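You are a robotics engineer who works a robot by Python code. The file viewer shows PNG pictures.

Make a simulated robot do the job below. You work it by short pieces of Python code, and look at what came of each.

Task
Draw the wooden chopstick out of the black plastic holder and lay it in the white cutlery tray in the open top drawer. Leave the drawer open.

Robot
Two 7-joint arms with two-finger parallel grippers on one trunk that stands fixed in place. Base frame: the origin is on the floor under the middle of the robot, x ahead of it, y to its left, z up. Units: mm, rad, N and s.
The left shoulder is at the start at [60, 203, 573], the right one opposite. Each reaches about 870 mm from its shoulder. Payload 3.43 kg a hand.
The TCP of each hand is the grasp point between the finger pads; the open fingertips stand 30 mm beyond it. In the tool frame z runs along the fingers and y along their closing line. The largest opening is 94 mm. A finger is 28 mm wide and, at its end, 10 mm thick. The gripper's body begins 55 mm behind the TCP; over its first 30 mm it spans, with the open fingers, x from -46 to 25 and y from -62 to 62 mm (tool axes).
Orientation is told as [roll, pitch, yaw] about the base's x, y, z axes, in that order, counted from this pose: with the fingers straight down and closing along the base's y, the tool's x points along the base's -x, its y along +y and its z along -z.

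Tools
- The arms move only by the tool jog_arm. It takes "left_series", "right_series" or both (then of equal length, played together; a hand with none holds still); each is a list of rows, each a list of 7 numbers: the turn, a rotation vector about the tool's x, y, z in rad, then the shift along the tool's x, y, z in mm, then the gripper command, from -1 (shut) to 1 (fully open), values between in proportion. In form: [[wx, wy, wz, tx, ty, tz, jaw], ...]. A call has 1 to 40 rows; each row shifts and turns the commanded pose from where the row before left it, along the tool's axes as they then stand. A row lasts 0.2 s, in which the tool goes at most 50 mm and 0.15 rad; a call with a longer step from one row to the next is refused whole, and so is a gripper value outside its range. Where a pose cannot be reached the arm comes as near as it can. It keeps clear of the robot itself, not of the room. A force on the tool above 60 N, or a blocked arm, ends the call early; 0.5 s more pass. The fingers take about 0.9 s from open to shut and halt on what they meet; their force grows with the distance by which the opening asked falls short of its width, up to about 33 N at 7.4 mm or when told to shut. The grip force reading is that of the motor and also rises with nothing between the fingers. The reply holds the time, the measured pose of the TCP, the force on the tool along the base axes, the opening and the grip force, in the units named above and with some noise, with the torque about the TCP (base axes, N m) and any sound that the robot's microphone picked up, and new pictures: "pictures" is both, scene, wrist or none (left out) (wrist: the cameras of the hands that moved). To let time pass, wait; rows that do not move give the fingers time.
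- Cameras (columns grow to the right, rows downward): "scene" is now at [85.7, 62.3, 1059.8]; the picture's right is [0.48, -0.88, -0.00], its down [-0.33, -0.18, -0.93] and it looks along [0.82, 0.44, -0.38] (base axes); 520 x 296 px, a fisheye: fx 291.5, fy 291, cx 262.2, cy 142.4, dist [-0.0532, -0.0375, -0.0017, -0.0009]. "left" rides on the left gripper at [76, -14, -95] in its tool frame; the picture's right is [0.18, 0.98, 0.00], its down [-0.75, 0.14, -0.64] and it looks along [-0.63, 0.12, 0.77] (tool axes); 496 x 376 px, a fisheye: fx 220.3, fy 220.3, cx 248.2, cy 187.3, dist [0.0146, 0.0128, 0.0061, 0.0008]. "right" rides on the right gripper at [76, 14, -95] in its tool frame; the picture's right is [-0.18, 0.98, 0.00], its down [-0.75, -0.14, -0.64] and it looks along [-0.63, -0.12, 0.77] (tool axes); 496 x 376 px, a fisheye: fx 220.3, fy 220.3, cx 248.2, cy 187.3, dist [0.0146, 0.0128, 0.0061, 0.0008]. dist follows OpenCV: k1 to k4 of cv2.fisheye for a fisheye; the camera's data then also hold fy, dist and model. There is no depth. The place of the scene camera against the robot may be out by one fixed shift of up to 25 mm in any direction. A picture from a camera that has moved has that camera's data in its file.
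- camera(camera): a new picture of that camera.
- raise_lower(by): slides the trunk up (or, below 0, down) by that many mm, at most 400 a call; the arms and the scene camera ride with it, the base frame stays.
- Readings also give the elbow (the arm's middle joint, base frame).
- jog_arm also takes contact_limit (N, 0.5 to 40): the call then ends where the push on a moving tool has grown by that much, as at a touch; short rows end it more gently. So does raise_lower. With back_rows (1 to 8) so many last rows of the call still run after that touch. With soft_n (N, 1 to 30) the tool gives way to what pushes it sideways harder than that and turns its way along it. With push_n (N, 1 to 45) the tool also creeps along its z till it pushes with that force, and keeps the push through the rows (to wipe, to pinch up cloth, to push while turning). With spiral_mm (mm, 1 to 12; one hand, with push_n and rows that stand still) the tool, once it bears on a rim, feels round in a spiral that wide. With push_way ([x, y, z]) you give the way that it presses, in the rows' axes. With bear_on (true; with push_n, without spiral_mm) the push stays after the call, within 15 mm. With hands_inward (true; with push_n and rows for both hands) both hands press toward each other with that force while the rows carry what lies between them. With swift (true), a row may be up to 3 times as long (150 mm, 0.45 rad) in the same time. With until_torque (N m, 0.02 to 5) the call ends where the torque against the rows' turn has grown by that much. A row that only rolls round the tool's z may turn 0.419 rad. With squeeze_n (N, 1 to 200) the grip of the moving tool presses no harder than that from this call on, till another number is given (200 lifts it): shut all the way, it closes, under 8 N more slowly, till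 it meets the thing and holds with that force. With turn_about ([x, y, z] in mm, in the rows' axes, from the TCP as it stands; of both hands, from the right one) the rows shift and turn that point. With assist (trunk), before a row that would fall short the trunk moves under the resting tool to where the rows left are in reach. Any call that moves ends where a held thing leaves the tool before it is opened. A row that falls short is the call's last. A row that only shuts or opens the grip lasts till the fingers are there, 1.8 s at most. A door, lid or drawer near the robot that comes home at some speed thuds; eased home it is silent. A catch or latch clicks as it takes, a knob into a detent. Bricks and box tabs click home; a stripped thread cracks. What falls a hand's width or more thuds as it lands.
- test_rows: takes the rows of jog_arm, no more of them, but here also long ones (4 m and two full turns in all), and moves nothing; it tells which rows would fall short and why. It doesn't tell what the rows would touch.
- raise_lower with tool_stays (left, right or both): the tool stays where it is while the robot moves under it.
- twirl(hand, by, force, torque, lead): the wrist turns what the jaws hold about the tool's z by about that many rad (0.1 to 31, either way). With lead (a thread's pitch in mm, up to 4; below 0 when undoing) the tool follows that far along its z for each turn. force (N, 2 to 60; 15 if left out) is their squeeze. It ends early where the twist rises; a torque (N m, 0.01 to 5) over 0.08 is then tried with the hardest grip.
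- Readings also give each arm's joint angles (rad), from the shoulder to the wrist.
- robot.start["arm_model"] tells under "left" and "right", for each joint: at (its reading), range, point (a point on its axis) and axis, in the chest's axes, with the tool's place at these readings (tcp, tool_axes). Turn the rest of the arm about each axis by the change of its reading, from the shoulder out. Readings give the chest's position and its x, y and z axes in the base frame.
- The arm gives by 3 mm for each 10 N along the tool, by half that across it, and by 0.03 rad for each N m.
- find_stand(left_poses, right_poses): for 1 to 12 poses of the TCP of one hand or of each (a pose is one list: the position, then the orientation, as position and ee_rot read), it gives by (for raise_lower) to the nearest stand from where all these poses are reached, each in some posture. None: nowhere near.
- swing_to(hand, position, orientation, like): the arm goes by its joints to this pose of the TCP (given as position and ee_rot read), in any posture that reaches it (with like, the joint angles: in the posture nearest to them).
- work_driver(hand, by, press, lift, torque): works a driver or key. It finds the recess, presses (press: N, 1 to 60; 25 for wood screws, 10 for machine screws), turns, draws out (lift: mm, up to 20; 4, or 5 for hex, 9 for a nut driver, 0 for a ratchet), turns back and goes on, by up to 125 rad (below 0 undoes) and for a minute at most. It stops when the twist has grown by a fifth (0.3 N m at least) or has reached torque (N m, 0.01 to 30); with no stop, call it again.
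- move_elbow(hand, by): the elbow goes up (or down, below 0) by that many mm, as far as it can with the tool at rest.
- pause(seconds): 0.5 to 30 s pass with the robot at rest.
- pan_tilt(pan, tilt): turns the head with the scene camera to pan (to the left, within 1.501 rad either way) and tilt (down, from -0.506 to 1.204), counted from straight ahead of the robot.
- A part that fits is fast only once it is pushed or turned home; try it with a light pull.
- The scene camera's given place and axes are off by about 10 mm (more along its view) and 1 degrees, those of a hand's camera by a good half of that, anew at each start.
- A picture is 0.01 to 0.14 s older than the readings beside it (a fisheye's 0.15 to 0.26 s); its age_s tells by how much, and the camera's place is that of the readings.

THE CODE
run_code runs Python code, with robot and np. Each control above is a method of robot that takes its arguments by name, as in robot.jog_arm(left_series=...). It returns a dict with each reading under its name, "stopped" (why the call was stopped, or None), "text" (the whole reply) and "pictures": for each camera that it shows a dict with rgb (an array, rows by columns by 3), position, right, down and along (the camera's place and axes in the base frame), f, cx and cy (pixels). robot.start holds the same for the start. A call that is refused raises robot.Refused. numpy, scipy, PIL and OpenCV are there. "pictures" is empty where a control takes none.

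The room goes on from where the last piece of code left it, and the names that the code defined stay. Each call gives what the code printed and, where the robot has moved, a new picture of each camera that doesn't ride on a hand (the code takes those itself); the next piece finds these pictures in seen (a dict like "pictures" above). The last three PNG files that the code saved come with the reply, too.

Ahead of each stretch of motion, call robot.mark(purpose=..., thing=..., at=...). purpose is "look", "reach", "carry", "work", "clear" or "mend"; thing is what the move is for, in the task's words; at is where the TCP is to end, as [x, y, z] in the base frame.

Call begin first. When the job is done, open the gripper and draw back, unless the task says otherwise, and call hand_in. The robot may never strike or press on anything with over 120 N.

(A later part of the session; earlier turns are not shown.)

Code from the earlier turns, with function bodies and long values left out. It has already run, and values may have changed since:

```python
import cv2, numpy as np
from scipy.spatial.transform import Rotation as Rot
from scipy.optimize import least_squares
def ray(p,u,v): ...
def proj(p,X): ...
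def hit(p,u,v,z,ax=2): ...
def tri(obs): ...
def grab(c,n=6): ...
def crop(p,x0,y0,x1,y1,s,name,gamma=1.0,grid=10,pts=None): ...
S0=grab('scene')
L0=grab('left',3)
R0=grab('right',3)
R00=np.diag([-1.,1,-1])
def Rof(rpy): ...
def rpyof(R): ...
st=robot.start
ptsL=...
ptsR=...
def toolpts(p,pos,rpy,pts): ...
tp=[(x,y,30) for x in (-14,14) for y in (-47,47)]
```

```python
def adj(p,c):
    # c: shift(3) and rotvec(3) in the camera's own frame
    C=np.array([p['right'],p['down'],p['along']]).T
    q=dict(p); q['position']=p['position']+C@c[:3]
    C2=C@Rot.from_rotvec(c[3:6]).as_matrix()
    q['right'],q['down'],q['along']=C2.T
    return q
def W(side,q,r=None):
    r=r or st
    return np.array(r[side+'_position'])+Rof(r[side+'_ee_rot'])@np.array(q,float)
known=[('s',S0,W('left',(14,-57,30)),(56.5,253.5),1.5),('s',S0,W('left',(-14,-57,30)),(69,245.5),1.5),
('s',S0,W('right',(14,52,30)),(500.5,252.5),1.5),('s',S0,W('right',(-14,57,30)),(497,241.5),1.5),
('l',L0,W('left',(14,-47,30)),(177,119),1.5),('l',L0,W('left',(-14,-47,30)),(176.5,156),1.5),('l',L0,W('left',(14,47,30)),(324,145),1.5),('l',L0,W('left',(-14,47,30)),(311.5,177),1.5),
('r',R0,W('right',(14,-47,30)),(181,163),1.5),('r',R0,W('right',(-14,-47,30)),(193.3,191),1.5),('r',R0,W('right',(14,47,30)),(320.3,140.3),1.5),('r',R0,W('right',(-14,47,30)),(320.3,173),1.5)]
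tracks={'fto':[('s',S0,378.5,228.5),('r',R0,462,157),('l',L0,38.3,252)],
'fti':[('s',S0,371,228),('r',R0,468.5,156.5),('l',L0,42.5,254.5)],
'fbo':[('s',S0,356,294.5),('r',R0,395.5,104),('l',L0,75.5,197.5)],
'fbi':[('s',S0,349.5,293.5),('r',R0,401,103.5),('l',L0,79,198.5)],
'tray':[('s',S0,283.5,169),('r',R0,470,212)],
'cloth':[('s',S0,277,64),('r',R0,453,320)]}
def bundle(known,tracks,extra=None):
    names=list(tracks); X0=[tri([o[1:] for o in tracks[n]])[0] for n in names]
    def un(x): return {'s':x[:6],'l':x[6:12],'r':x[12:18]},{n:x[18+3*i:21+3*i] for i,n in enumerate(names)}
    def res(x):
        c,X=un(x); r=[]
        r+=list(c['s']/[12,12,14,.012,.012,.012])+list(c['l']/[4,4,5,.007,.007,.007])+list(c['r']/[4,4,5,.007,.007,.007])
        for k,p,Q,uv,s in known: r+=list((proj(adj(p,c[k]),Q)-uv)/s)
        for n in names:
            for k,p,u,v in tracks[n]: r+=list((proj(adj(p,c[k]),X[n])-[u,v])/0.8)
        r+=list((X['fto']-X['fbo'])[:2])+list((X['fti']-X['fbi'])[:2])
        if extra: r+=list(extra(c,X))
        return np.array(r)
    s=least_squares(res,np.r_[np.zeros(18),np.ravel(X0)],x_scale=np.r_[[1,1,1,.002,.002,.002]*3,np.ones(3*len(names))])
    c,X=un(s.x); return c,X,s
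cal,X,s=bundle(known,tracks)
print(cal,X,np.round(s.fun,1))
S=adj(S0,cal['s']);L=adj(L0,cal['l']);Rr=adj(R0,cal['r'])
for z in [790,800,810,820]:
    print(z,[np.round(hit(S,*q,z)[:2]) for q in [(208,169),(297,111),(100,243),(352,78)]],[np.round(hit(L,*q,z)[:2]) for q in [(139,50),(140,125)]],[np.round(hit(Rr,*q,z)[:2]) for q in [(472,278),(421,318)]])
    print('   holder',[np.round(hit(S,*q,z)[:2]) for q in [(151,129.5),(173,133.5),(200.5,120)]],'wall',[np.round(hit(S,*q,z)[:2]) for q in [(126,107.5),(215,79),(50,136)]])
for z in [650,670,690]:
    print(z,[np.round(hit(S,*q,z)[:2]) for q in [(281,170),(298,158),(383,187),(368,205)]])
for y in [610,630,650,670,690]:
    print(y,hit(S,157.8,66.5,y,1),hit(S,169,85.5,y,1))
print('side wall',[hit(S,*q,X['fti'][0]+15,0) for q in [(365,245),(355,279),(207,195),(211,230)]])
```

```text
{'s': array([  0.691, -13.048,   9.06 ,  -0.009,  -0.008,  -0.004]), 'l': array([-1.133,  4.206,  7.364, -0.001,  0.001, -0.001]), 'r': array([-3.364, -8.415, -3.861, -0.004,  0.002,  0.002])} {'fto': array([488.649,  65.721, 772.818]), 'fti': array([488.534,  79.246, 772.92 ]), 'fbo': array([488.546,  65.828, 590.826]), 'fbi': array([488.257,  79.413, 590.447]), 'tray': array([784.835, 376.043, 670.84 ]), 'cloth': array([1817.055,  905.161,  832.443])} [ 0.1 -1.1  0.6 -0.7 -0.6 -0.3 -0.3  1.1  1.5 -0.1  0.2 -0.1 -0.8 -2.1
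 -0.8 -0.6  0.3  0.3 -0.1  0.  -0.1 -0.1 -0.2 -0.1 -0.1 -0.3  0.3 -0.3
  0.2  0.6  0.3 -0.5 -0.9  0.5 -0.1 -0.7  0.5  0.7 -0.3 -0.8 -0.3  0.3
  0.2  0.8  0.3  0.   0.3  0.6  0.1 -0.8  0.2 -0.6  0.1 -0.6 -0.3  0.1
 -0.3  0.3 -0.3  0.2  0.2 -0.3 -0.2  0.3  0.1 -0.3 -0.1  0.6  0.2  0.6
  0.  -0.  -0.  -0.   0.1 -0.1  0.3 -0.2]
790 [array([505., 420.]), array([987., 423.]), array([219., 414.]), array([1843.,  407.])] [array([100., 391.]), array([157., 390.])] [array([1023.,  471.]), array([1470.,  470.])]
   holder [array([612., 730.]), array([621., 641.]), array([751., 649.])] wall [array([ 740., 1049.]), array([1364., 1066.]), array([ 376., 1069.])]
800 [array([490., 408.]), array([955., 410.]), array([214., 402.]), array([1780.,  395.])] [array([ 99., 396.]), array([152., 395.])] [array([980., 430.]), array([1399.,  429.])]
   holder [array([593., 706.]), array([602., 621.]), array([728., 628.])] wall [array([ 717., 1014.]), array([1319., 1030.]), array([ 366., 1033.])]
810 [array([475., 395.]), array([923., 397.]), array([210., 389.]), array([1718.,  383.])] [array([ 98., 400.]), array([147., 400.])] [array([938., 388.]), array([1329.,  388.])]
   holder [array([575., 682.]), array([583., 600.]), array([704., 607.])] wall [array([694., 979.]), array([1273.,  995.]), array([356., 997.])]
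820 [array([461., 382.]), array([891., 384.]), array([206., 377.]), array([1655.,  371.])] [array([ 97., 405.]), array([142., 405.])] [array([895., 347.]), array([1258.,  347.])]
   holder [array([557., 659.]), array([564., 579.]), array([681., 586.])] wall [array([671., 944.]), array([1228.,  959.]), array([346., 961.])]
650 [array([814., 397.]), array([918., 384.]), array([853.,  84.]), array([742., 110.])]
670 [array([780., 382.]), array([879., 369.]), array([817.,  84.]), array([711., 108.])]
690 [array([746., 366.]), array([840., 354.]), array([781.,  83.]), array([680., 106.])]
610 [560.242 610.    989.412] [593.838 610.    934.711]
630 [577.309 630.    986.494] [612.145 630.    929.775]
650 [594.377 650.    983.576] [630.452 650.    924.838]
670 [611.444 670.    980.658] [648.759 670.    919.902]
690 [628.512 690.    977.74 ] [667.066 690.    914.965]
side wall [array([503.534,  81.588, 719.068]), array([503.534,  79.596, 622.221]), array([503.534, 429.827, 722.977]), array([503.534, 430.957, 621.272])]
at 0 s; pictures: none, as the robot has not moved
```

```python
AM=st['arm_model']['left']
def unit(v): v=np.array(v,float); return v/np.linalg.norm(v)
def frame(z,x):
    z=unit(z); x=np.array(x,float); x=unit(x-z*(x@z)); return np.array([x,np.cross(z,x),z]).T
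def fk(q,chest):
    R=np.eye(3);t=np.zeros(3);pts=[]
    for i in range(7):
        a=unit(AM['axis'][i]);p=np.array(AM['point'][i]); pts.append(R@p+t+chest)
        Ri=Rot.from_rotvec(a*(q[i]-AM['at'][i])).as_matrix()
        t=t+R@(p-Ri@p);R=R@Ri
    return R@np.array(AM['tcp'])+t+chest,R@np.array(AM['tool_axes']).T,np.array(pts)
rng=np.array(AM['range'])
def ik(p,R,chest,q0):
    def f(q):
        P_,R_,_=fk(q,chest); return np.r_[P_-p,300*Rot.from_matrix(R_@R.T).as_rotvec(),0.5*(q-q0)]
    s=least_squares(f,np.clip(q0,rng[:,0]+.06,rng[:,1]-.06),bounds=(rng[:,0]+.05,rng[:,1]-.05))
    return s.x,np.linalg.norm(s.fun[:6])
d=unit([.52,0,-.855]); ta=unit([.23,.97,0]); tn=np.array([ta[1],-ta[0],0])
Rg=frame([0.1,1,0.06],d); pg=np.array([605,650,965])-20*Rg[:,2]
for tilt in [20,25,30,35]:
    a=np.radians(tilt); Rp=frame(tn*np.sin(a)+np.array([0,0,-np.cos(a)]),-ta); pp=np.array([812,300,648])-20*Rp[:,2]
    print(tilt,robot.find_stand(left_poses=[list(pg)+list(rpyof(Rg)),list(pp)+list(rpyof(Rp))])['text'])
    for dz in [0,60,120]:
        ch=np.array([1.2,.8,572.1+dz])
        q,e=ik(pg,Rg,ch,np.array(AM['at'])); q2,e2=ik(pp,Rp,ch,q)
        print('  ',dz,q,round(e,1),q2,round(e2,1),fk(q2,ch)[2][[3,5]].round().tolist())
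```

```text
20 by: None
   0 [ 2.201 -0.466  1.571  1.359  1.638 -0.735 -0.963] 124.7 [ 2.201 -0.512  2.117  1.597  2.812 -0.584 -1.507] 233.0 [[194.0, 180.0, 891.0], [506.0, 191.0, 827.0]]
   60 [ 2.201 -0.491  1.571  1.483  1.565 -0.736 -0.806] 121.6 [ 2.201 -0.581  2.099  1.687  2.812 -0.464 -1.449] 237.3 [[206.0, 161.0, 944.0], [507.0, 182.0, 842.0]]
   120 [ 0.369  0.605  0.285  0.922  1.005 -1.316 -1.024] 0.0 [ 0.169  1.237  1.018  0.221  1.908 -1.38  -1.851] 34.7 [[391.0, 259.0, 774.0], [697.0, 311.0, 848.0]]
25 by: None
   0 [ 2.201 -0.466  1.571  1.359  1.638 -0.735 -0.963] 124.7 [ 2.201 -0.508  2.112  1.619  2.812 -0.505 -1.478] 222.9 [[193.0, 181.0, 891.0], [504.0, 195.0, 821.0]]
   60 [ 2.201 -0.491  1.571  1.483  1.565 -0.736 -0.806] 121.6 [ 2.201 -0.584  2.091  1.708  2.812 -0.382 -1.416] 227.6 [[206.0, 160.0, 943.0], [505.0, 184.0, 835.0]]
   120 [ 0.369  0.605  0.285  0.922  1.005 -1.316 -1.024] 0.0 [ 0.182  1.24   1.048  0.221  1.911 -1.323 -1.865] 19.9 [[391.0, 263.0, 772.0], [697.0, 318.0, 845.0]]
30 by: None
   0 [ 2.201 -0.466  1.571  1.359  1.638 -0.735 -0.963] 124.7 [ 2.201 -0.508  2.105  1.642  2.812 -0.422 -1.448] 213.2 [[193.0, 181.0, 891.0], [503.0, 198.0, 814.0]]
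   60 [ 2.201 -0.491  1.571  1.483  1.565 -0.736 -0.806] 121.6 [ 2.201 -1.029  1.571  1.566  1.225  0.792  0.553] 169.7 [[263.0, 61.0, 874.0], [538.0, 219.0, 838.0]]
   120 [ 0.369  0.605  0.285  0.922  1.005 -1.316 -1.024] 0.0 [ 0.2    1.251  1.14   0.221  1.855 -1.272 -1.881] 5.4 [[391.0, 266.0, 770.0], [697.0, 325.0, 841.0]]
35 by: None
   0 [ 2.201 -0.466  1.571  1.359  1.638 -0.735 -0.963] 124.7 [ 2.201 -0.512  2.096  1.665  2.812 -0.336 -1.417] 204.1 [[194.0, 181.0, 891.0], [501.0, 201.0, 807.0]]
   60 [ 2.201 -0.491  1.571  1.483  1.565 -0.736 -0.806] 121.6 [ 2.201 -1.03   1.571  1.594  1.331  0.758  0.474] 161.7 [[263.0, 61.0, 874.0], [534.0, 223.0, 831.0]]
   120 [ 0.369  0.605  0.285  0.922  1.005 -1.316 -1.024] 0.0 [ 0.374  1.173  1.132  0.579  1.879 -1.12  -1.716] 0.0 [[373.0, 326.0, 775.0], [686.0, 330.0, 832.0]]
at 0 s; pictures: scene
```

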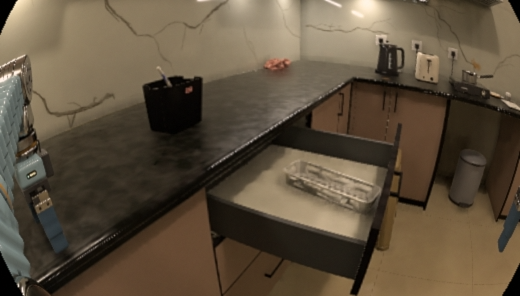

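```python
def fs(*poses):
    return robot.find_stand(left_poses=[[float(v) for v in list(p)+list(rpyof(R))] for p,R in poses])['text']
for a in [[0,1,0],[0.1,1,0.06],[.29,.94,.18],[.33,.94,0],[.5,.85,0],[.2,.95,-.2]]:
    Rg=frame(a,d); pg=np.array([605,650,965])-20*Rg[:,2]
    print(a,round(np.degrees(np.arccos(Rg[:,2]@d))),fs((pg,Rg)),fs((pg,frame(a,-d))))
for tilt in [25,30,35,40,45,50]:
    a=np.radians(tilt); z=tn*np.sin(a)+np.array([0,0,-np.cos(a)])
    Rp=frame(z,-ta); pp=np.array([812,300,648])-20*z
    Ra=frame(z,ta); pa=np.array([783,175,648])-20*z
    print(tilt,'B',fs((pp,Rp)),'A',fs((pa,Ra)))
```

```text
[0, 1, 0] 90 by: None by: None
[0.1, 1, 0.06] 90 by: None by: None
[0.29, 0.94, 0.18] 90 by: 100.0 by: 100.0
[0.33, 0.94, 0] 80 by: 100.0 by: 100.0
[0.5, 0.85, 0] 75 by: 100.0 by: 100.0
[0.2, 0.95, -0.2] 74 by: None by: None
25 B by: None A by: None
30 B by: None A by: None
35 B by: None A by: 100.0
40 B by: None A by: 100.0
45 B by: 100.0 A by: 100.0
50 B by: 100.0 A by: 100.0
at 0 s; pictures: scene
```

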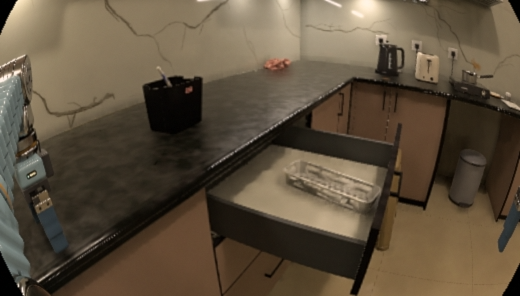

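```python
robot.mark(purpose="reach",thing="wooden chopstick",at=[151,475,965])
r=robot.raise_lower(by=120); print(r['text']); r1=r
S1=grab('scene',8); L1=grab('left',3); R1=grab('right',3)
print(S1['position'],S1['along'])
crop(S1,125,85,225,180,11,'a.png',0.55)
crop(S1,195,130,415,296,6,'b.png',0.8)
crop(R1,350,80,496,340,5,'c.png',0.8)
```

```text
t: 2.0
left_position: [151.1, 474.1, 965.3]
left_ee_rot: [-0.002, 0.003, -0.001]
left_force: [-0.2, -0.2, -0.2]
left_moment: [-0.01, 0.02, -0.03]
left_gripper_width: 93.9
left_gripper_force: 0.1
left_joint angles: [1.237, -0.44, 0.166, 1.375, -0.099, 1.892, -1.122]
left_elbow: [26.8, 210.5, 1038.6]
right_position: [424.1, -202.8, 976.6]
right_ee_rot: [0.0, 0.001, 0.001]
right_force: [0.6, 0.4, 0.1]
right_moment: [-0.01, 0.0, -0.01]
right_gripper_width: 94.1
right_gripper_force: 0.1
right_joint angles: [-0.946, 0.272, -0.747, 1.031, -0.173, 1.979, 0.148]
right_elbow: [150.0, -236.7, 1028.2]
trunk travel left (down, up): [-248.0, 2.0]
chest position: [0.7, 0.7, 693.0]
chest axes: [[1.0, 0.0, -0.0013], [0.0, 1.0, -0.0005], [0.0013, 0.0005, 1.0]]
head pan, tilt: [0.496, 0.384]
[  85.9   62.4 1179.8] [ 0.815  0.441 -0.376]
at 2 s; pictures: scene, a.png, b.png, c.png
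```

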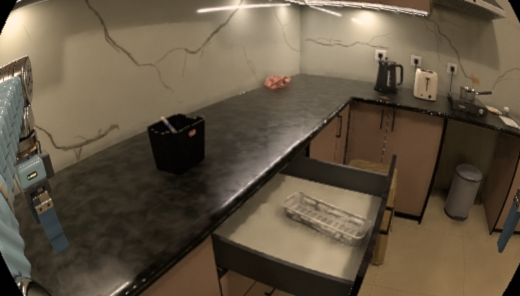

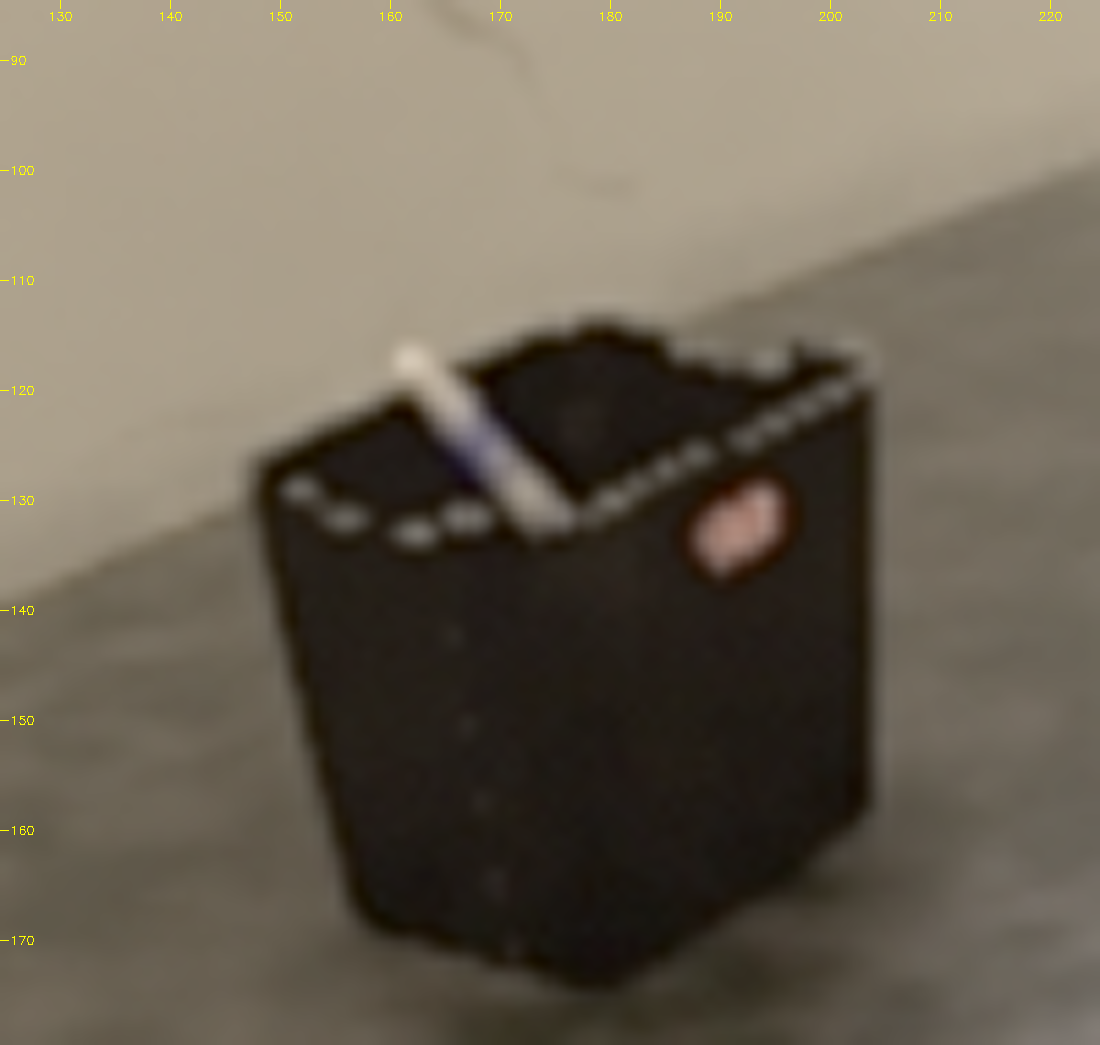

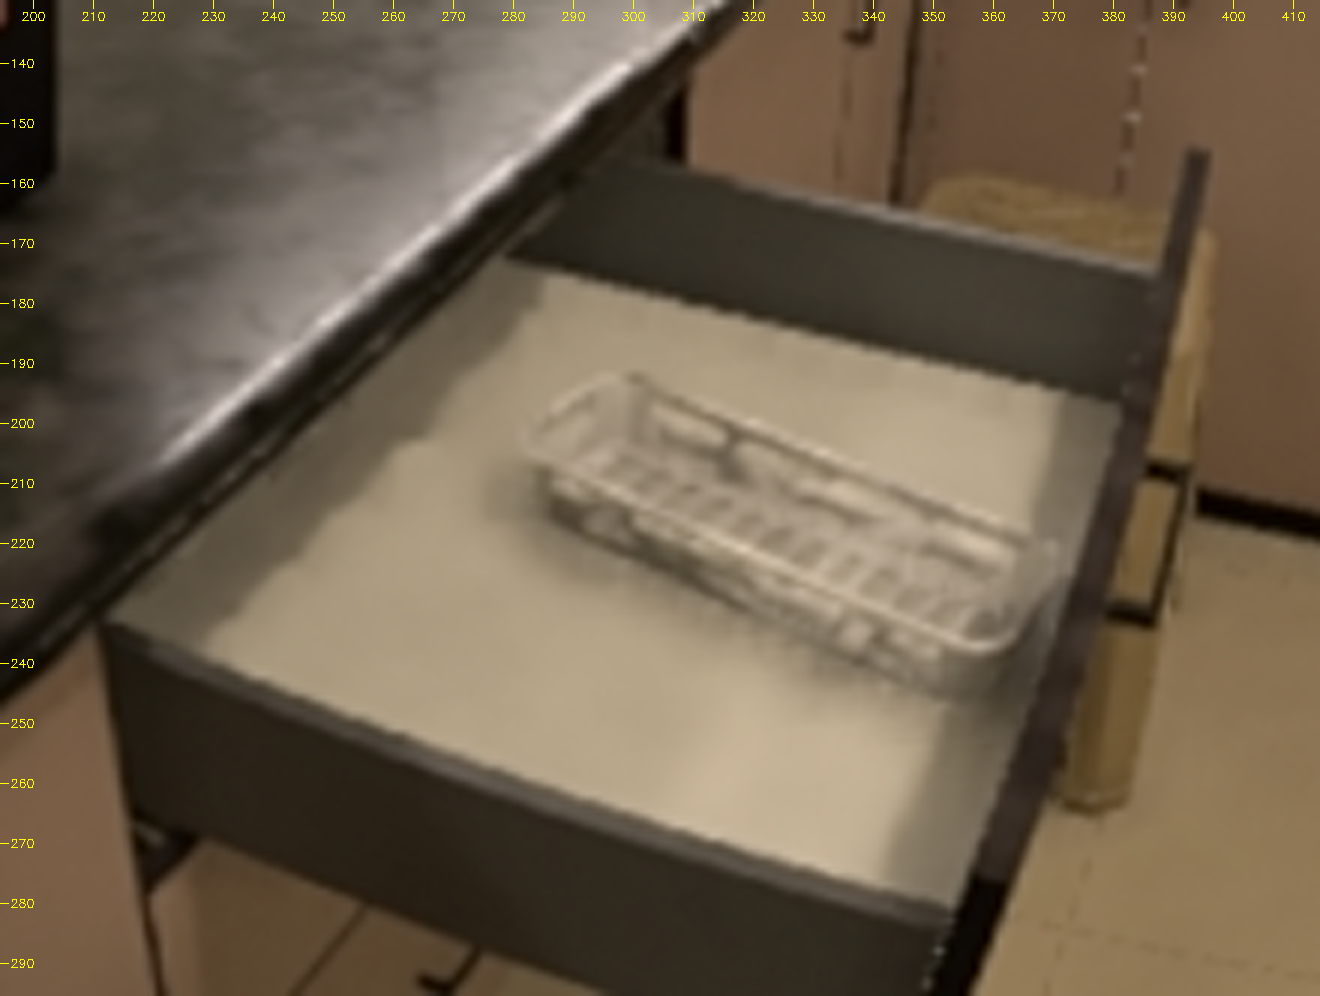

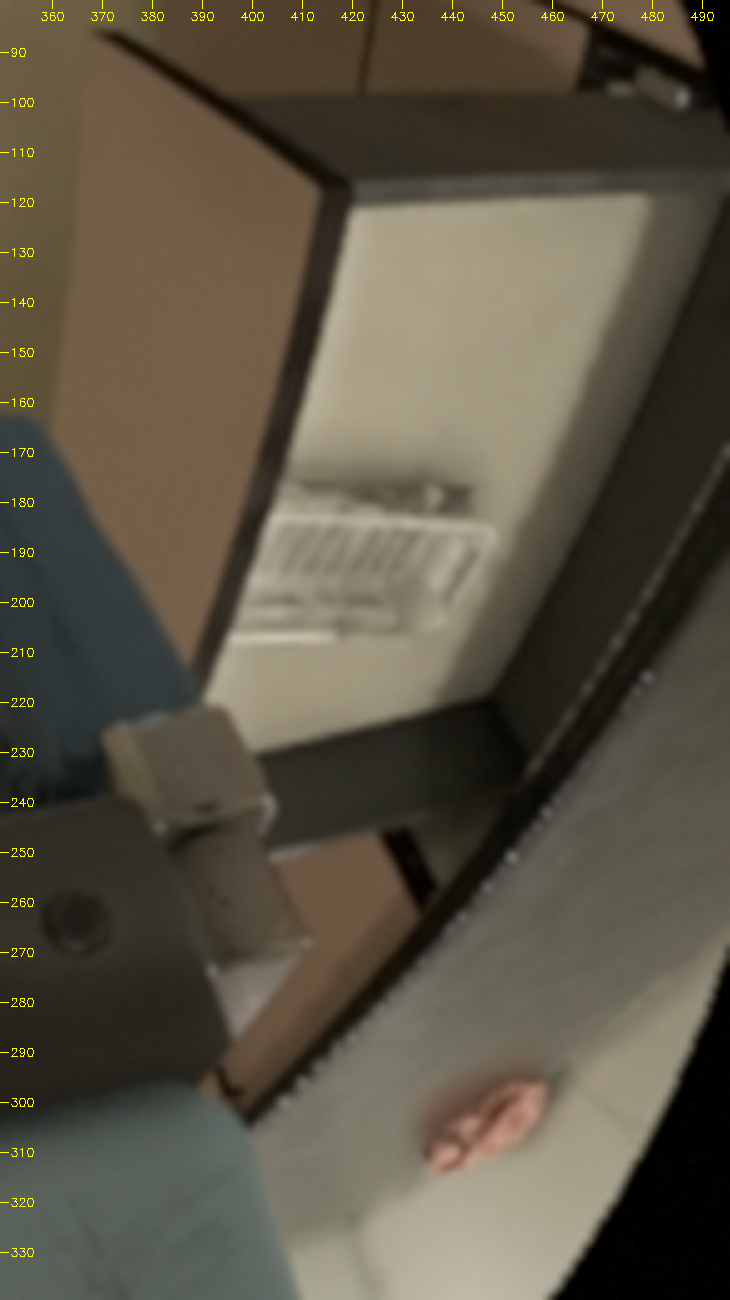

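```python
tracks['fto']+=[('s',S1,362.5,277),('r',R1,414,117)]
tracks['fti']+=[('s',S1,356.5,275.5),('r',R1,420,116.5)]
tracks['fbo']+=[('r',R1,367.5,86)]
tracks['tray']+=[('s',S1,282.5,204),('r',R1,448,185.5)]
tracks['cloth']+=[('s',S1,277,82),('r',R1,447,304.5)]
tracks['ffar']=[('s',S0,399.5,123),('s',S1,394.2,154.5)]
tracks['label']=[('s',S0,188.4,89.4),('s',S1,191.6,132.4)]
cal,X,s=bundle(known,tracks)
print(cal,X,np.round(s.fun,1))
Sa=adj(S0,cal['s']);Sb=adj(S1,cal['s']);Rb=adj(R1,cal['r'])
print('top',tri([(Sa,157.9,67.2),(Sb,161.8,117.3)]))
print('blue',tri([(Sa,163.9,77.2),(Sb,168.2,125)]))
print('base',tri([(Sa,151.5,129.5),(Sb,157.3,168.3)]),tri([(Sa,173.5,133.5),(Sb,178.5,174.5)]),tri([(Sa,200.7,120),(Sb,203.6,158)]))
print('rim',tri([(Sa,142.5,85),(Sb,147.3,127)]),tri([(Sa,201.7,77.5),(Sb,204,117)]))
def line2(obs):
    # obs: (cam,(u,v),(u,v))
    N=[unit(np.cross(ray(p,*a),ray(p,*b))) for p,a,b in obs]
    dd=np.linalg.svd(np.array(N))[2][-1]; return dd*np.sign(-dd[2])
print(line2([(Sa,(157.9,67.2),(168.9,84.8)),(Sb,(161.8,117.3),(172.7,130.3))]))
for z in [660,670,680]:
    print(z,[np.round(hit(Sb,*q,z)[:2]) for q in [(280,204.5),(297,190.5),(373,219.5),(360,241)]],[np.round(hit(Rb,*q,z)[:2]) for q in [(450,184.5),(436,206.5),(405,183),(398,207.5)]])
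for z in [800,805,810]:
    print(z,[np.round(hit(Sb,*q,z)[:2]) for q in [(222,205),(298,141)]],[np.round(hit(Rb,*q,z)[:2]) for q in [(479,215),(452,251),(407,300)]])
crop(S0,148,60,185,95,26,'a.png',0.9,5)
crop(S1,148,108,185,143,26,'b.png',0.9,5)
```

```text
{'s': array([  1.058, -12.321,   9.041,  -0.006,  -0.008,  -0.004]), 'l': array([-1.106,  4.166,  7.365, -0.001,  0.001, -0.001]), 'r': array([-3.343, -8.847, -4.149, -0.007,  0.002,  0.001])} {'fto': array([488.318,  66.101, 772.965]), 'fti': array([488.139,  79.389, 773.144]), 'fbo': array([488.378,  66.078, 591.392]), 'fbi': array([488.127,  79.472, 590.991]), 'tray': array([782.248, 374.255, 672.989]), 'cloth': array([1796.038,  895.46 ,  838.595]), 'ffar': array([1091.145,   73.126,  780.7  ]), 'label': array([641.198, 587.165, 917.093])} [ 0.1 -1.   0.6 -0.5 -0.7 -0.3 -0.3  1.   1.5 -0.1  0.2 -0.1 -0.8 -2.2
 -0.8 -1.   0.3  0.2 -0.2 -0.  -0.2 -0.1 -0.1 -0.1 -0.1 -0.2  0.3 -0.3
  0.2  0.6  0.3 -0.5 -0.9  0.5 -0.1 -0.7  0.6  0.6 -0.3 -0.7 -0.4  0.3
 -0.1  1.1  0.6 -0.1  0.3  0.6  0.5 -0.7 -0.5  0.2  0.  -0.5  0.4 -0.7
  0.1 -0.7 -0.  -0.8 -0.6  0.3 -0.4  0.4  0.1  0.  -0.3  0.2 -0.2  0.3
  0.2  0.   0.1  0.1  0.  -0.2  0.2  1.   0.6  0.5 -0.3 -0.3 -0.3  0.2
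  0.1  0.1  0.7 -0.  -0.2 -0.1 -0.8  0.   0.   0.  -0.  -0.  -0.   0.
  0.  -0.  -0.1  0.   0.  -0.1]
top (array([531.377, 576.82 , 993.464]), [array([-0.2,  0. ]), array([ 0.2, -0. ])])
blue (array([556.092, 585.085, 965.146]), [array([0., 0.]), array([-0.,  0.])])
base (array([573.219, 678.14 , 812.38 ]), [array([-0.,  0.]), array([ 0., -0.])]) (array([579.576, 594.938, 813.077]), [array([-0.1,  0. ]), array([ 0.1, -0. ])]) (array([693.637, 597.321, 815.845]), [array([-0.1,  0. ]), array([ 0.1, -0. ])])
rim (array([572.125, 695.   , 937.355]), [array([ 0.1, -0. ]), array([-0.1,  0. ])]) (array([728.469, 614.081, 932.611]), [array([0.1, 0. ]), array([-0.1,  0. ])])
[ 0.664  0.28  -0.693]
660 [array([792., 386.]), array([896., 372.]), array([840.,  91.]), array([725., 107.])] [array([793., 402.]), array([893., 384.]), array([750., 192.]), array([853., 199.])]
670 [array([779., 380.]), array([881., 366.]), array([826.,  90.]), array([713., 106.])] [array([782., 388.]), array([879., 370.]), array([740., 183.]), array([840., 190.])]
680 [array([766., 374.]), array([866., 360.]), array([812.,  90.]), array([701., 105.])] [array([771., 373.]), array([866., 356.]), array([730., 173.]), array([828., 180.])]
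800 [array([539., 418.]), array([993., 417.])] [array([798., 423.]), array([988., 421.]), array([1451.,  423.])]
805 [array([534., 414.]), array([981., 412.])] [array([790., 411.]), array([976., 410.]), array([1430.,  412.])]
810 [array([528., 409.]), array([970., 408.])] [array([782., 400.]), array([964., 399.]), array([1410.,  401.])]
at 2 s; pictures: a.png, b.png
```

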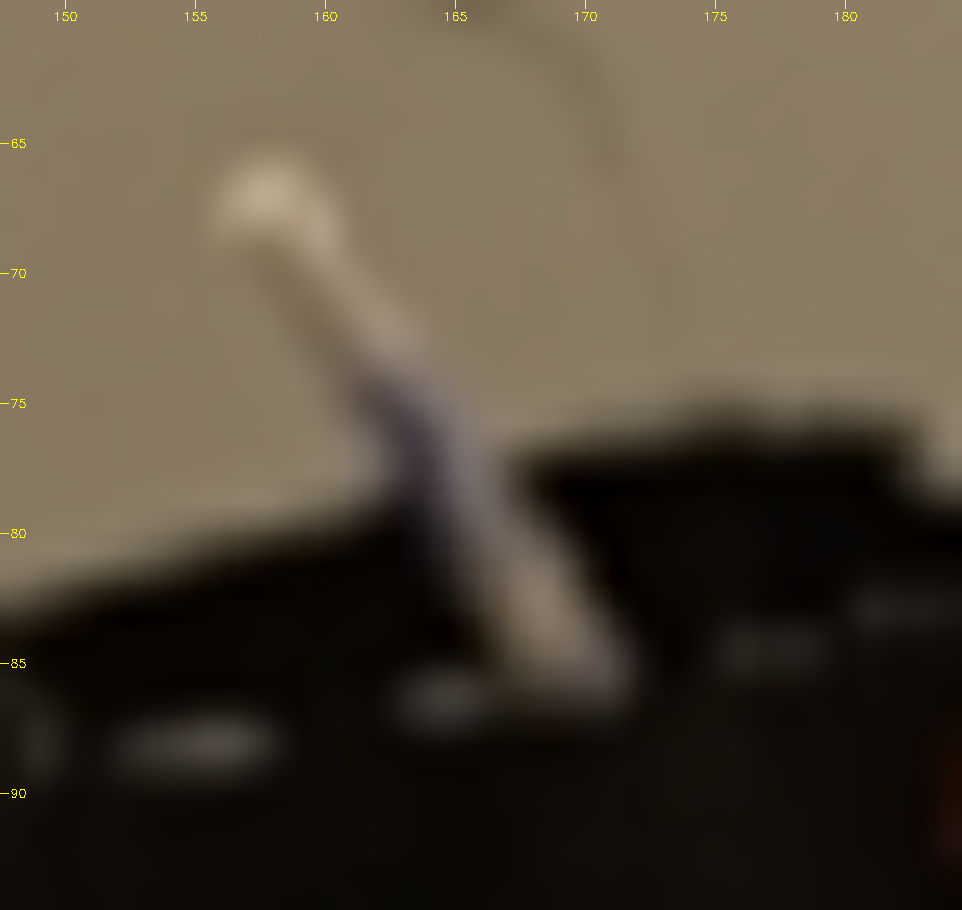

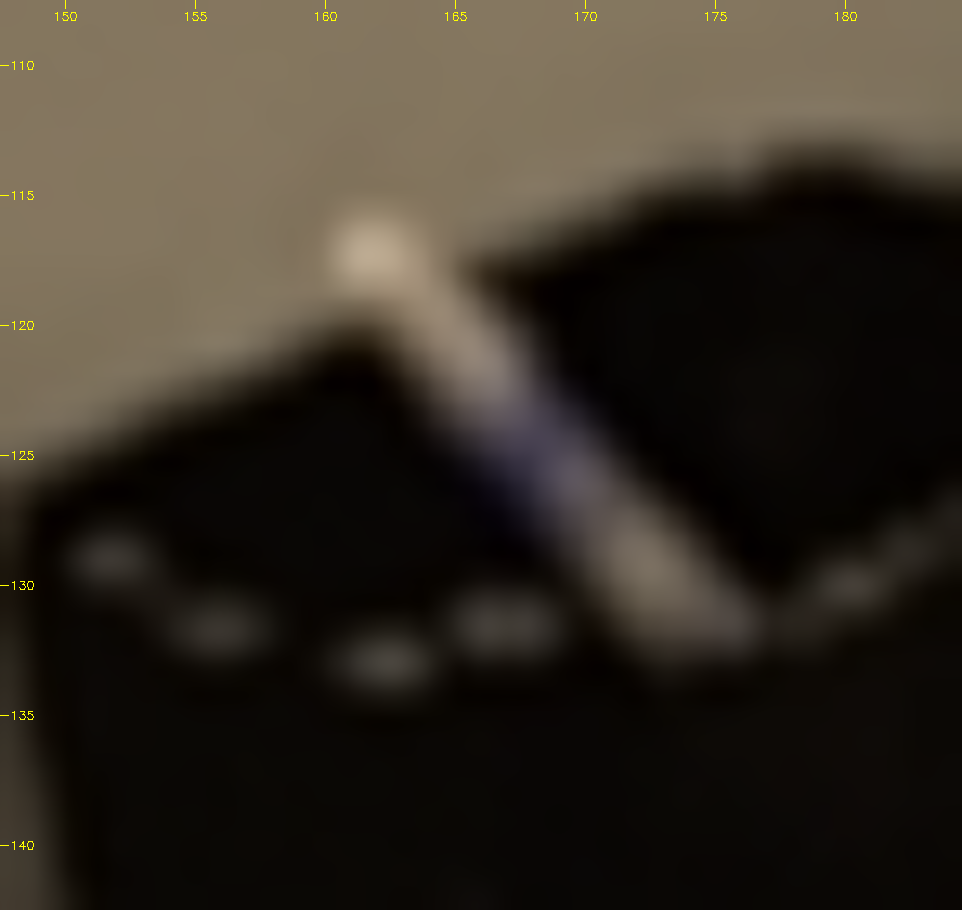

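```python
top=np.array([531.4,576.8,993.5]); d=unit([.655,.30,-.695])
ch=np.array(r1['chest position']); qn=np.array(r1['left_joint angles'])
hh=unit(np.cross([0,0,1],d)); uu=np.cross(d,hh); print(hh,uu)
def grasp(theta,phi,dd=None):
    dd=d if dd is None else dd
    hh=unit(np.cross([0,0,1],dd)); uu=np.cross(dd,hh)
    t,f=np.radians([theta,phi]); return frame(np.sin(t)*(np.cos(f)*hh+np.sin(f)*uu)+np.cos(t)*dd,dd)
G=top+45*d
for th,ph in [(90,15),(90,20),(85,15),(85,20)]:
    Rg=grasp(th,ph)
    for back in [20,100]:
        q,e=ik(G-back*Rg[:,2],Rg,ch,np.array([0.3,0.5,0.0,1.0,1.3,-1.3,-1.0]))
        J=fk(q,ch)[2]
        print(th,ph,back,Rg[:,2],q,round(e,1),J[[3,5]].round().tolist(),round(np.linalg.norm(J[5]-J[1])),fs((G-back*Rg[:,2],Rg)))
Rg=grasp(88,18); pre=G-100*Rg[:,2]
qg,e=ik(pre,Rg,ch,np.array([0.3,0.5,0.0,1.0,1.3,-1.3,-1.0]))
p0=np.array(r1['left_position'])
for s_ in np.linspace(0,1,11):
    P_,R_,J=fk(qn+(qg-qn)*s_,ch); u=unit(pre-p0); off=(P_-p0)-u*((P_-p0)@u)
    print(round(s_,1),P_.round(),R_[:,2],J[[3,5]].round().tolist(),round(np.linalg.norm(off)))
def rows_from(p,R,poses,jaws):
    rows=[]
    for (p2,R2),j in zip(poses,np.broadcast_to(jaws,len(poses))):
        rows.append([float(v) for v in list(Rot.from_matrix(R.T@R2).as_rotvec())+list(R.T@(p2-p))+[j]]); p,R=p2,R2
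    return rows
Rn=Rof(r1['left_ee_rot'])
rv=Rot.from_matrix(Rg@Rn.T).as_rotvec(); print(rv,np.linalg.norm(rv))
N=24
poses=[(p0+(pre-p0)*s_,Rot.from_rotvec(rv*s_).as_matrix()@Rn) for s_ in np.linspace(0,1,N+1)[1:]]
print(robot.test_rows(left_series=rows_from(p0,Rn,poses,1))['text'])
q=qn
for p_,R_ in poses:
    q,e=ik(p_,R_,ch,q); print(q,round(e,1),R_[:,2],fk(q,ch)[2][[3,5]].round().tolist())
```

```text
[-0.416  0.909  0.   ] [0.631 0.289 0.72 ]
90 15 20 [-0.239  0.953  0.186] [ 0.108  0.678 -0.093  0.926  1.104 -1.671 -0.712] 0.0 [[302.0, 315.0, 914.0], [615.0, 376.0, 920.0]] 623 by: 0.0
90 15 100 [-0.239  0.953  0.186] [-0.008  0.728 -0.084  0.964  1.114 -1.819 -0.695] 0.0 [[315.0, 284.0, 912.0], [634.0, 300.0, 905.0]] 619 by: 0.0
90 20 20 [-0.175  0.953  0.246] [ 0.117  0.621 -0.087  1.066  1.034 -1.65  -0.641] 0.0 [[287.0, 320.0, 927.0], [600.0, 376.0, 907.0]] 606 by: 0.0
90 20 100 [-0.175  0.953  0.246] [ 0.006  0.657 -0.069  1.143  1.052 -1.814 -0.611] 0.0 [[298.0, 292.0, 928.0], [614.0, 300.0, 887.0]] 595 by: 0.0
85 15 20 [-0.181  0.976  0.125] [ 0.111  0.62  -0.054  0.991  1.135 -1.632 -0.712] 0.0 [[287.0, 317.0, 928.0], [602.0, 371.0, 934.0]] 616 by: 0.0
85 15 100 [-0.181  0.976  0.125] [-0.01   0.653 -0.038  1.047  1.141 -1.79  -0.691] 0.0 [[297.0, 288.0, 930.0], [616.0, 293.0, 924.0]] 608 by: 0.0
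85 20 20 [-0.118  0.976  0.185] [ 0.123  0.566 -0.049  1.122  1.064 -1.604 -0.65 ] 0.0 [[273.0, 322.0, 939.0], [587.0, 371.0, 921.0]] 598 by: 0.0
85 20 100 [-0.118  0.976  0.185] [ 0.008  0.587 -0.024  1.215  1.079 -1.777 -0.618] 0.0 [[280.0, 297.0, 943.0], [597.0, 293.0, 906.0]] 584 by: 0.0
0.0 [150. 474. 967.] [-0.    -0.001 -1.   ] [[28.0, 212.0, 1038.0], [150.0, 474.0, 1172.0]] 2
0.1 [240. 543. 958.] [ 0.301  0.166 -0.939] [[30.0, 251.0, 1035.0], [178.0, 509.0, 1150.0]] 65
0.2 [335. 592. 968.] [ 0.581  0.273 -0.766] [[41.0, 287.0, 1029.0], [216.0, 536.0, 1125.0]] 110
0.3 [423. 623. 992.] [ 0.78   0.352 -0.517] [[61.0, 318.0, 1020.0], [263.0, 551.0, 1098.0]] 143
0.4 [ 495.  644. 1020.] [ 0.867  0.434 -0.244] [[88.0, 341.0, 1009.0], [317.0, 555.0, 1070.0]] 170
0.5 [ 547.  655. 1041.] [ 0.842  0.54  -0.001] [[120.0, 357.0, 997.0], [374.0, 545.0, 1042.0]] 190
0.6 [ 581.  658. 1048.] [0.724 0.668 0.172] [[156.0, 363.0, 985.0], [432.0, 520.0, 1013.0]] 195
0.7 [ 599.  647. 1038.] [0.54 0.8  0.26] [[194.0, 359.0, 971.0], [488.0, 482.0, 985.0]] 180
0.8 [ 604.  618. 1013.] [0.316 0.908 0.273] [[232.0, 346.0, 957.0], [539.0, 431.0, 957.0]] 142
0.9 [597. 567. 978.] [0.071 0.968 0.24 ] [[267.0, 323.0, 943.0], [582.0, 369.0, 929.0]] 81
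1.0 [579. 494. 942.] [-0.178  0.964  0.198] [[297.0, 291.0, 929.0], [615.0, 296.0, 902.0]] 0
[ 1.026 -1.919  1.697] 2.759228349563375
left hand would fall short: row 22, 23, 24 (row 22: joint 1 at its end (1 is at the shoulder); short by 14.0 mm and 0.087 rad; another posture of the arm reaches the last pose; with assist the robot looks for a place from which the rows are in reach)
[ 1.249 -0.463  0.183  1.41  -0.038  1.806 -1.029] 0.0 [ 0.075  0.043 -0.996] [[28.0, 204.0, 1038.0], [153.0, 466.0, 1169.0]]
[ 1.261 -0.49   0.2    1.447  0.017  1.715 -0.943] 0.0 [ 0.15   0.094 -0.984] [[27.0, 194.0, 1038.0], [156.0, 457.0, 1165.0]]
[ 1.275 -0.52   0.219  1.491  0.066  1.615 -0.861] 0.0 [ 0.219  0.148 -0.964] [[26.0, 184.0, 1037.0], [160.0, 446.0, 1160.0]]
[ 1.291 -0.552  0.242  1.541  0.11   1.508 -0.782] 0.0 [ 0.283  0.207 -0.937] [[27.0, 172.0, 1036.0], [164.0, 435.0, 1153.0]]
[ 1.31  -0.585  0.269  1.594  0.15   1.396 -0.706] 0.0 [ 0.339  0.268 -0.902] [[28.0, 160.0, 1035.0], [171.0, 423.0, 1145.0]]
[ 1.333 -0.618  0.301  1.649  0.188  1.278 -0.632] 0.0 [ 0.389  0.332 -0.86 ] [[30.0, 148.0, 1034.0], [178.0, 411.0, 1136.0]]
[ 1.361 -0.652  0.338  1.705  0.223  1.157 -0.558] 0.0 [ 0.43   0.396 -0.811] [[34.0, 135.0, 1032.0], [188.0, 399.0, 1125.0]]
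[ 1.396 -0.685  0.382  1.759  0.259  1.034 -0.484] 0.0 [ 0.462  0.462 -0.757] [[40.0, 123.0, 1029.0], [199.0, 386.0, 1113.0]]
[ 1.437 -0.719  0.434  1.811  0.294  0.91  -0.409] 0.0 [ 0.485  0.526 -0.698] [[48.0, 110.0, 1026.0], [212.0, 374.0, 1100.0]]
[ 1.488 -0.753  0.492  1.858  0.331  0.787 -0.332] 0.0 [ 0.499  0.59  -0.635] [[59.0, 98.0, 1023.0], [227.0, 361.0, 1086.0]]
[ 1.55  -0.789  0.557  1.898  0.372  0.668 -0.252] 0.0 [ 0.504  0.651 -0.568] [[74.0, 85.0, 1018.0], [244.0, 350.0, 1071.0]]
[ 1.622 -0.83   0.628  1.93   0.417  0.557 -0.169] 0.0 [ 0.498  0.709 -0.499] [[93.0, 72.0, 1012.0], [263.0, 339.0, 1056.0]]
[ 1.706 -0.878  0.701  1.952  0.467  0.456 -0.082] 0.0 [ 0.483  0.764 -0.428] [[116.0, 60.0, 1003.0], [284.0, 328.0, 1041.0]]
[ 1.799 -0.936  0.772  1.962  0.524  0.372  0.01 ] 0.0 [ 0.459  0.814 -0.357] [[144.0, 47.0, 990.0], [306.0, 319.0, 1025.0]]
[ 1.901 -1.009  0.834  1.958  0.586  0.309  0.109] 0.0 [ 0.425  0.859 -0.286] [[175.0, 35.0, 972.0], [331.0, 310.0, 1010.0]]
[ 2.01  -1.099  0.879  1.939  0.651  0.275  0.218] 0.0 [ 0.383  0.898 -0.216] [[211.0, 24.0, 948.0], [358.0, 303.0, 994.0]]
[ 2.125 -1.208  0.899  1.903  0.713  0.275  0.343] 0.0 [ 0.333  0.931 -0.148] [[249.0, 17.0, 915.0], [386.0, 297.0, 979.0]]
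[ 2.201 -1.274  0.934  1.851  0.506  0.267  0.706] 0.0 [ 0.275  0.958 -0.083] [[273.0, 17.0, 891.0], [415.0, 293.0, 965.0]]
[ 2.201 -1.22   1.056  1.782 -0.308  0.303  1.582] 0.0 [ 0.211  0.977 -0.022] [[272.0, 27.0, 902.0], [446.0, 289.0, 952.0]]
[ 2.201 -1.099  1.236  1.693 -0.879  0.515  2.16 ] 0.0 [0.141 0.989 0.034] [[265.0, 52.0, 927.0], [479.0, 288.0, 939.0]]
[ 2.201 -0.818  1.571  1.623 -1.337  0.916  2.475] 8.7 [0.066 0.994 0.085] [[237.0, 114.0, 977.0], [503.0, 284.0, 930.0]]
[ 2.201 -0.854  1.571  1.615 -1.318  0.962  2.548] 35.1 [-0.013  0.992  0.129] [[242.0, 104.0, 970.0], [509.0, 273.0, 925.0]]
[ 2.201 -0.887  1.571  1.605 -1.294  1.008  2.613] 61.9 [-0.095  0.981  0.167] [[246.0, 96.0, 964.0], [515.0, 262.0, 921.0]]
[ 2.201 -0.917  1.571  1.592 -1.266  1.053  2.673] 89.1 [-0.178  0.964  0.198] [[250.0, 88.0, 959.0], [520.0, 253.0, 918.0]]
at 2 s; pictures: scene
```

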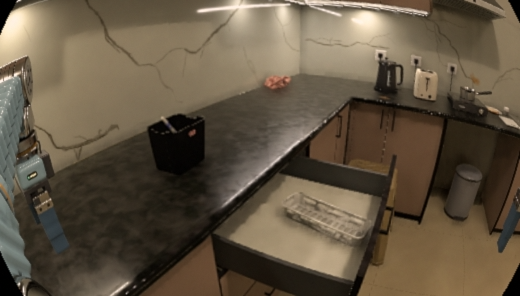

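```python
HAND=[((0,40,20),20),((0,-40,20),20),((0,0,20),20),((0,40,-25),25),((0,-40,-25),25),((-10,35,-80),42),((-10,-35,-80),42),((76,-14,-100),30),((0,0,-140),50),((0,0,-205),55)]
def boxd(p,lo,hi):
    q=np.maximum(np.array(lo)-p,p-np.array(hi)); return np.linalg.norm(np.maximum(q,0))+min(q.max(),0)
def segd(p,a,b):
    t=np.clip((p-a)@(b-a)/((b-a)@(b-a)),0,1); return np.linalg.norm(p-a-t*(b-a))
BOX={'counter':([-500,390,770],[2000,1000,812]),'holder':([560,585,810],[730,700,940]),'front':([488,64,590],[1090,80,775]),'side':([500,80,620],[518,430,723])}
def clear(q,stick=True):
    P_,R_,J=fk(q,ch); S_=[(P_+R_@np.array(c,float),r_) for c,r_ in HAND]
    S_+=[(J[1]+(J[3]-J[1])*t,60) for t in np.linspace(.3,1,5)]+[(J[3]+(J[5]-J[3])*t,55) for t in np.linspace(.15,.85,5)]
    o={k:min(boxd(c,*b)-r_ for c,r_ in S_) for k,b in BOX.items()}
    if stick: o['stick']=min(segd(c,top,top+80*d)-r_ for c,r_ in S_)
    return o
Rg=grasp(88,17)
from scipy.special import comb
def bez(C,s):
    n=len(C)-1; return sum(comb(n,i)*s**i*(1-s)**(n-i)*np.array(C[i],float) for i in range(n+1))
for back,up in [(120,0),(110,40),(100,80),(130,80),(160,40),(80,120)]:
    pre=G-back*Rg[:,2]-up*d
    qg,e=ik(pre,Rg,ch,np.array([0.2,0.5,0.0,1.0,1.1,-1.5,-.8]))
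    cs=[clear(qn+(qg-qn)*s_) for s_ in np.linspace(0,1,41)]
    print(back,up,pre.round(),qg,round(e,1),{k:round(min(c[k] for c in cs)) for k in cs[0]})
pre=G-110*Rg[:,2]-25*d
qg,e=ik(pre,Rg,ch,np.array([0.2,0.5,0.0,1.0,1.1,-1.5,-.8]))
cands={}
for w in [0.002,0.005,0.012]:
    ss=np.linspace(0,1,21)
    def f(x):
        C=np.vstack([qn,x.reshape(-1,7),qg]); Q=np.array([bez(C,s_) for s_ in ss])
        r_=list(np.diff(Q,axis=0).ravel()*10)
        for q,s_ in zip(Q[1:-1],ss[1:-1]):
            P_=fk(q,ch)[0]; r_+=list(w*(P_-(p0+(pre-p0)*s_)))
            c=clear(q); r_+=[0.1*max(0,55-c['stick']),0.1*max(0,55-c['holder'])]
        return r_
    x=least_squares(f,np.ravel([qn+(qg-qn)*s_+np.array([-.3,0,0,.3,0,0,0]) for s_ in (.25,.5,.75)]),max_nfev=15).x
    C=np.vstack([qn,x.reshape(-1,7),qg]); Q=[bez(C,s_) for s_ in np.linspace(0,1,27)[1:]]
    poses=[fk(q,ch)[:2] for q in Q]; cands[w]=C
    print(w,robot.test_rows(left_series=rows_from(p0,Rn,poses,1))['text'])
    q=qn
    for i,(p_,R_) in enumerate(poses):
        q,e=ik(p_,R_,ch,q)
        if i%3==1: print(p_.round(),R_[:,2],Q[i],q,round(clear(Q[i])['stick']))
```

```text
120 0 [584. 475. 940.] [-0.003  0.683 -0.     1.076  1.07  -1.859 -0.666] 0.0 {'counter': 36, 'holder': -5, 'front': 179, 'side': 131, 'stick': -24}
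110 40 [556. 472. 970.] [-0.018  0.574  0.014  1.18   1.062 -1.88  -0.685] 0.0 {'counter': 53, 'holder': 18, 'front': 195, 'side': 158, 'stick': -10}
100 80 [528. 470. 999.] [-0.032  0.474  0.031  1.259  1.05  -1.897 -0.72 ] 0.0 {'counter': 60, 'holder': 42, 'front': 213, 'side': 184, 'stick': 0}
130 80 [533. 441. 994.] [-0.077  0.503  0.037  1.26   1.056 -1.955 -0.717] 0.0 {'counter': 61, 'holder': 44, 'front': 188, 'side': 179, 'stick': 5}
160 40 [565. 424. 960.] [-0.112  0.625 -0.017  1.172  1.096 -1.957 -0.676] 0.0 {'counter': 54, 'holder': 20, 'front': 153, 'side': 151, 'stick': -3}
80 120 [ 498.  477. 1031.] [-0.029  0.373  0.049  1.314  1.033 -1.887 -0.77 ] 0.0 {'counter': 64, 'holder': 68, 'front': 240, 'side': 214, 'stick': 18}
0.002 every row is in reach
[225. 509. 969.] [ 0.248  0.14  -0.959] [ 1.114 -0.391  0.174  1.366 -0.009  1.618 -1.088] [ 1.176 -0.396  0.2    1.366  0.02   1.618 -1.114] 281
[339. 539. 996.] [ 0.612  0.237 -0.754] [ 0.948 -0.309  0.176  1.356  0.13   1.2   -1.038] [ 1.091 -0.318  0.252  1.356  0.205  1.208 -1.089] 158
[ 439.  549. 1040.] [ 0.858  0.268 -0.438] [ 0.791 -0.209  0.171  1.345  0.269  0.776 -0.987] [ 1.011 -0.221  0.321  1.345  0.38   0.793 -1.057] 67
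[ 518.  552. 1083.] [ 0.944  0.314 -0.105] [ 0.633 -0.091  0.162  1.331  0.405  0.346 -0.936] [ 0.925 -0.099  0.414  1.331  0.518  0.36  -1.016] 69
[ 577.  550. 1105.] [0.893 0.424 0.153] [ 0.472  0.045  0.152  1.311  0.536 -0.09  -0.885] [ 0.766  0.05   0.466  1.311  0.655 -0.098 -1.023] 54
[ 618.  540. 1097.] [0.751 0.596 0.284] [ 0.312  0.194  0.137  1.283  0.664 -0.529 -0.833] [ 0.628  0.217  0.544  1.283  0.665 -0.575 -0.943] 57
[ 636.  520. 1062.] [0.538 0.79  0.295] [ 0.165  0.347  0.114  1.246  0.79  -0.973 -0.78 ] [ 0.467  0.385  0.565  1.246  0.684 -1.056 -0.888] 68
[ 620.  496. 1010.] [0.233 0.942 0.24 ] [ 0.05   0.491  0.074  1.2    0.922 -1.418 -0.728] [ 0.33   0.535  0.542  1.199  0.716 -1.532 -0.834] 56
[565. 477. 959.] [-0.191  0.964  0.186] [-0.007  0.611  0.007  1.144  1.065 -1.866 -0.676] [ 0.167  0.627  0.318  1.144  0.88  -1.957 -0.742] 70
0.005 every row is in reach
[210. 493. 961.] [ 0.205  0.108 -0.973] [ 1.114 -0.431  0.165  1.422 -0.02   1.653 -1.089] [ 1.179 -0.436  0.189  1.422  0.01   1.653 -1.12 ] 293
[305. 499. 968.] [ 0.528  0.175 -0.831] [ 0.947 -0.414  0.165  1.502  0.115  1.284 -1.041] [ 1.09  -0.426  0.227  1.502  0.197  1.294 -1.106] 198
[395. 491. 994.] [ 0.791  0.179 -0.585] [ 0.789 -0.371  0.165  1.572  0.261  0.892 -0.992] [ 0.997 -0.388  0.273  1.572  0.403  0.92  -1.094] 108
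[ 473.  484. 1028.] [ 0.937  0.201 -0.286] [ 0.629 -0.285  0.162  1.612  0.409  0.472 -0.942] [ 0.888 -0.304  0.33   1.612  0.617  0.513 -1.095] 57
[ 539.  486. 1055.] [ 0.952  0.307 -0.013] [ 0.466 -0.152  0.155  1.609  0.552  0.023 -0.89 ] [ 0.523 -0.154  0.202  1.609  0.839  0.029 -1.169] 59
[ 590.  494. 1060.] [0.845 0.509 0.162] [ 0.305  0.025  0.139  1.557  0.688 -0.45  -0.838] [ 0.309  0.025  0.142  1.557  0.688 -0.45  -0.838] 59
[ 618.  497. 1037.] [0.621 0.751 0.222] [ 0.158  0.229  0.111  1.456  0.816 -0.934 -0.784] [ 0.213  0.231  0.179  1.456  0.809 -0.944 -0.796] 63
[611. 490. 998.] [0.27  0.939 0.214] [ 0.045  0.436  0.068  1.313  0.94  -1.414 -0.73 ] [ 0.113  0.44   0.17   1.313  0.905 -1.439 -0.749] 53
[565. 477. 959.] [-0.191  0.964  0.186] [-0.007  0.611  0.007  1.144  1.065 -1.866 -0.676] [ 0.058  0.613  0.123  1.144  0.999 -1.901 -0.698] 70
0.012 every row is in reach
[187. 483. 964.] [ 0.211  0.131 -0.969] [ 1.145 -0.502  0.129  1.471  0.     1.649 -1.085] [ 1.189 -0.505  0.142  1.471  0.022  1.649 -1.108] 321
[246. 489. 964.] [ 0.52   0.239 -0.82 ] [ 1.007 -0.572  0.08   1.641  0.159  1.267 -1.029] [ 1.109 -0.577  0.109  1.641  0.228  1.279 -1.09 ] 263
[308. 492. 968.] [ 0.759  0.287 -0.585] [ 0.858 -0.594  0.049  1.811  0.329  0.858 -0.972] [ 1.011 -0.601  0.101  1.811  0.465  0.894 -1.082] 201
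[369. 495. 973.] [ 0.878  0.343 -0.334] [ 0.696 -0.554  0.042  1.951  0.507  0.419 -0.915] [ 0.864 -0.561  0.118  1.951  0.727  0.474 -1.095] 145
[425. 499. 973.] [ 0.878  0.457 -0.142] [ 0.522 -0.444  0.057  2.028  0.685 -0.046 -0.858] [ 0.489 -0.443  0.037  2.028  0.884 -0.057 -1.066] 95
[477. 500. 966.] [ 0.78   0.625 -0.036] [ 0.346 -0.263  0.083  2.014  0.849 -0.528 -0.804] [ 0.328 -0.262  0.069  2.014  0.852 -0.531 -0.81 ] 60
[524. 493. 960.] [0.587 0.809 0.021] [ 0.183 -0.017  0.102  1.88   0.983 -1.008 -0.754] [ 0.264 -0.017  0.182  1.88   0.984 -1.007 -0.753] 52
[559. 482. 957.] [0.273 0.958 0.083] [ 0.056  0.281  0.088  1.598  1.064 -1.464 -0.71 ] [ 0.151  0.285  0.208  1.598  1.039 -1.489 -0.725] 63
[565. 477. 959.] [-0.191  0.964  0.186] [-0.007  0.611  0.007  1.144  1.065 -1.866 -0.676] [ 0.058  0.613  0.122  1.144  0.999 -1.9   -0.698] 70
at 2 s; pictures: scene
```

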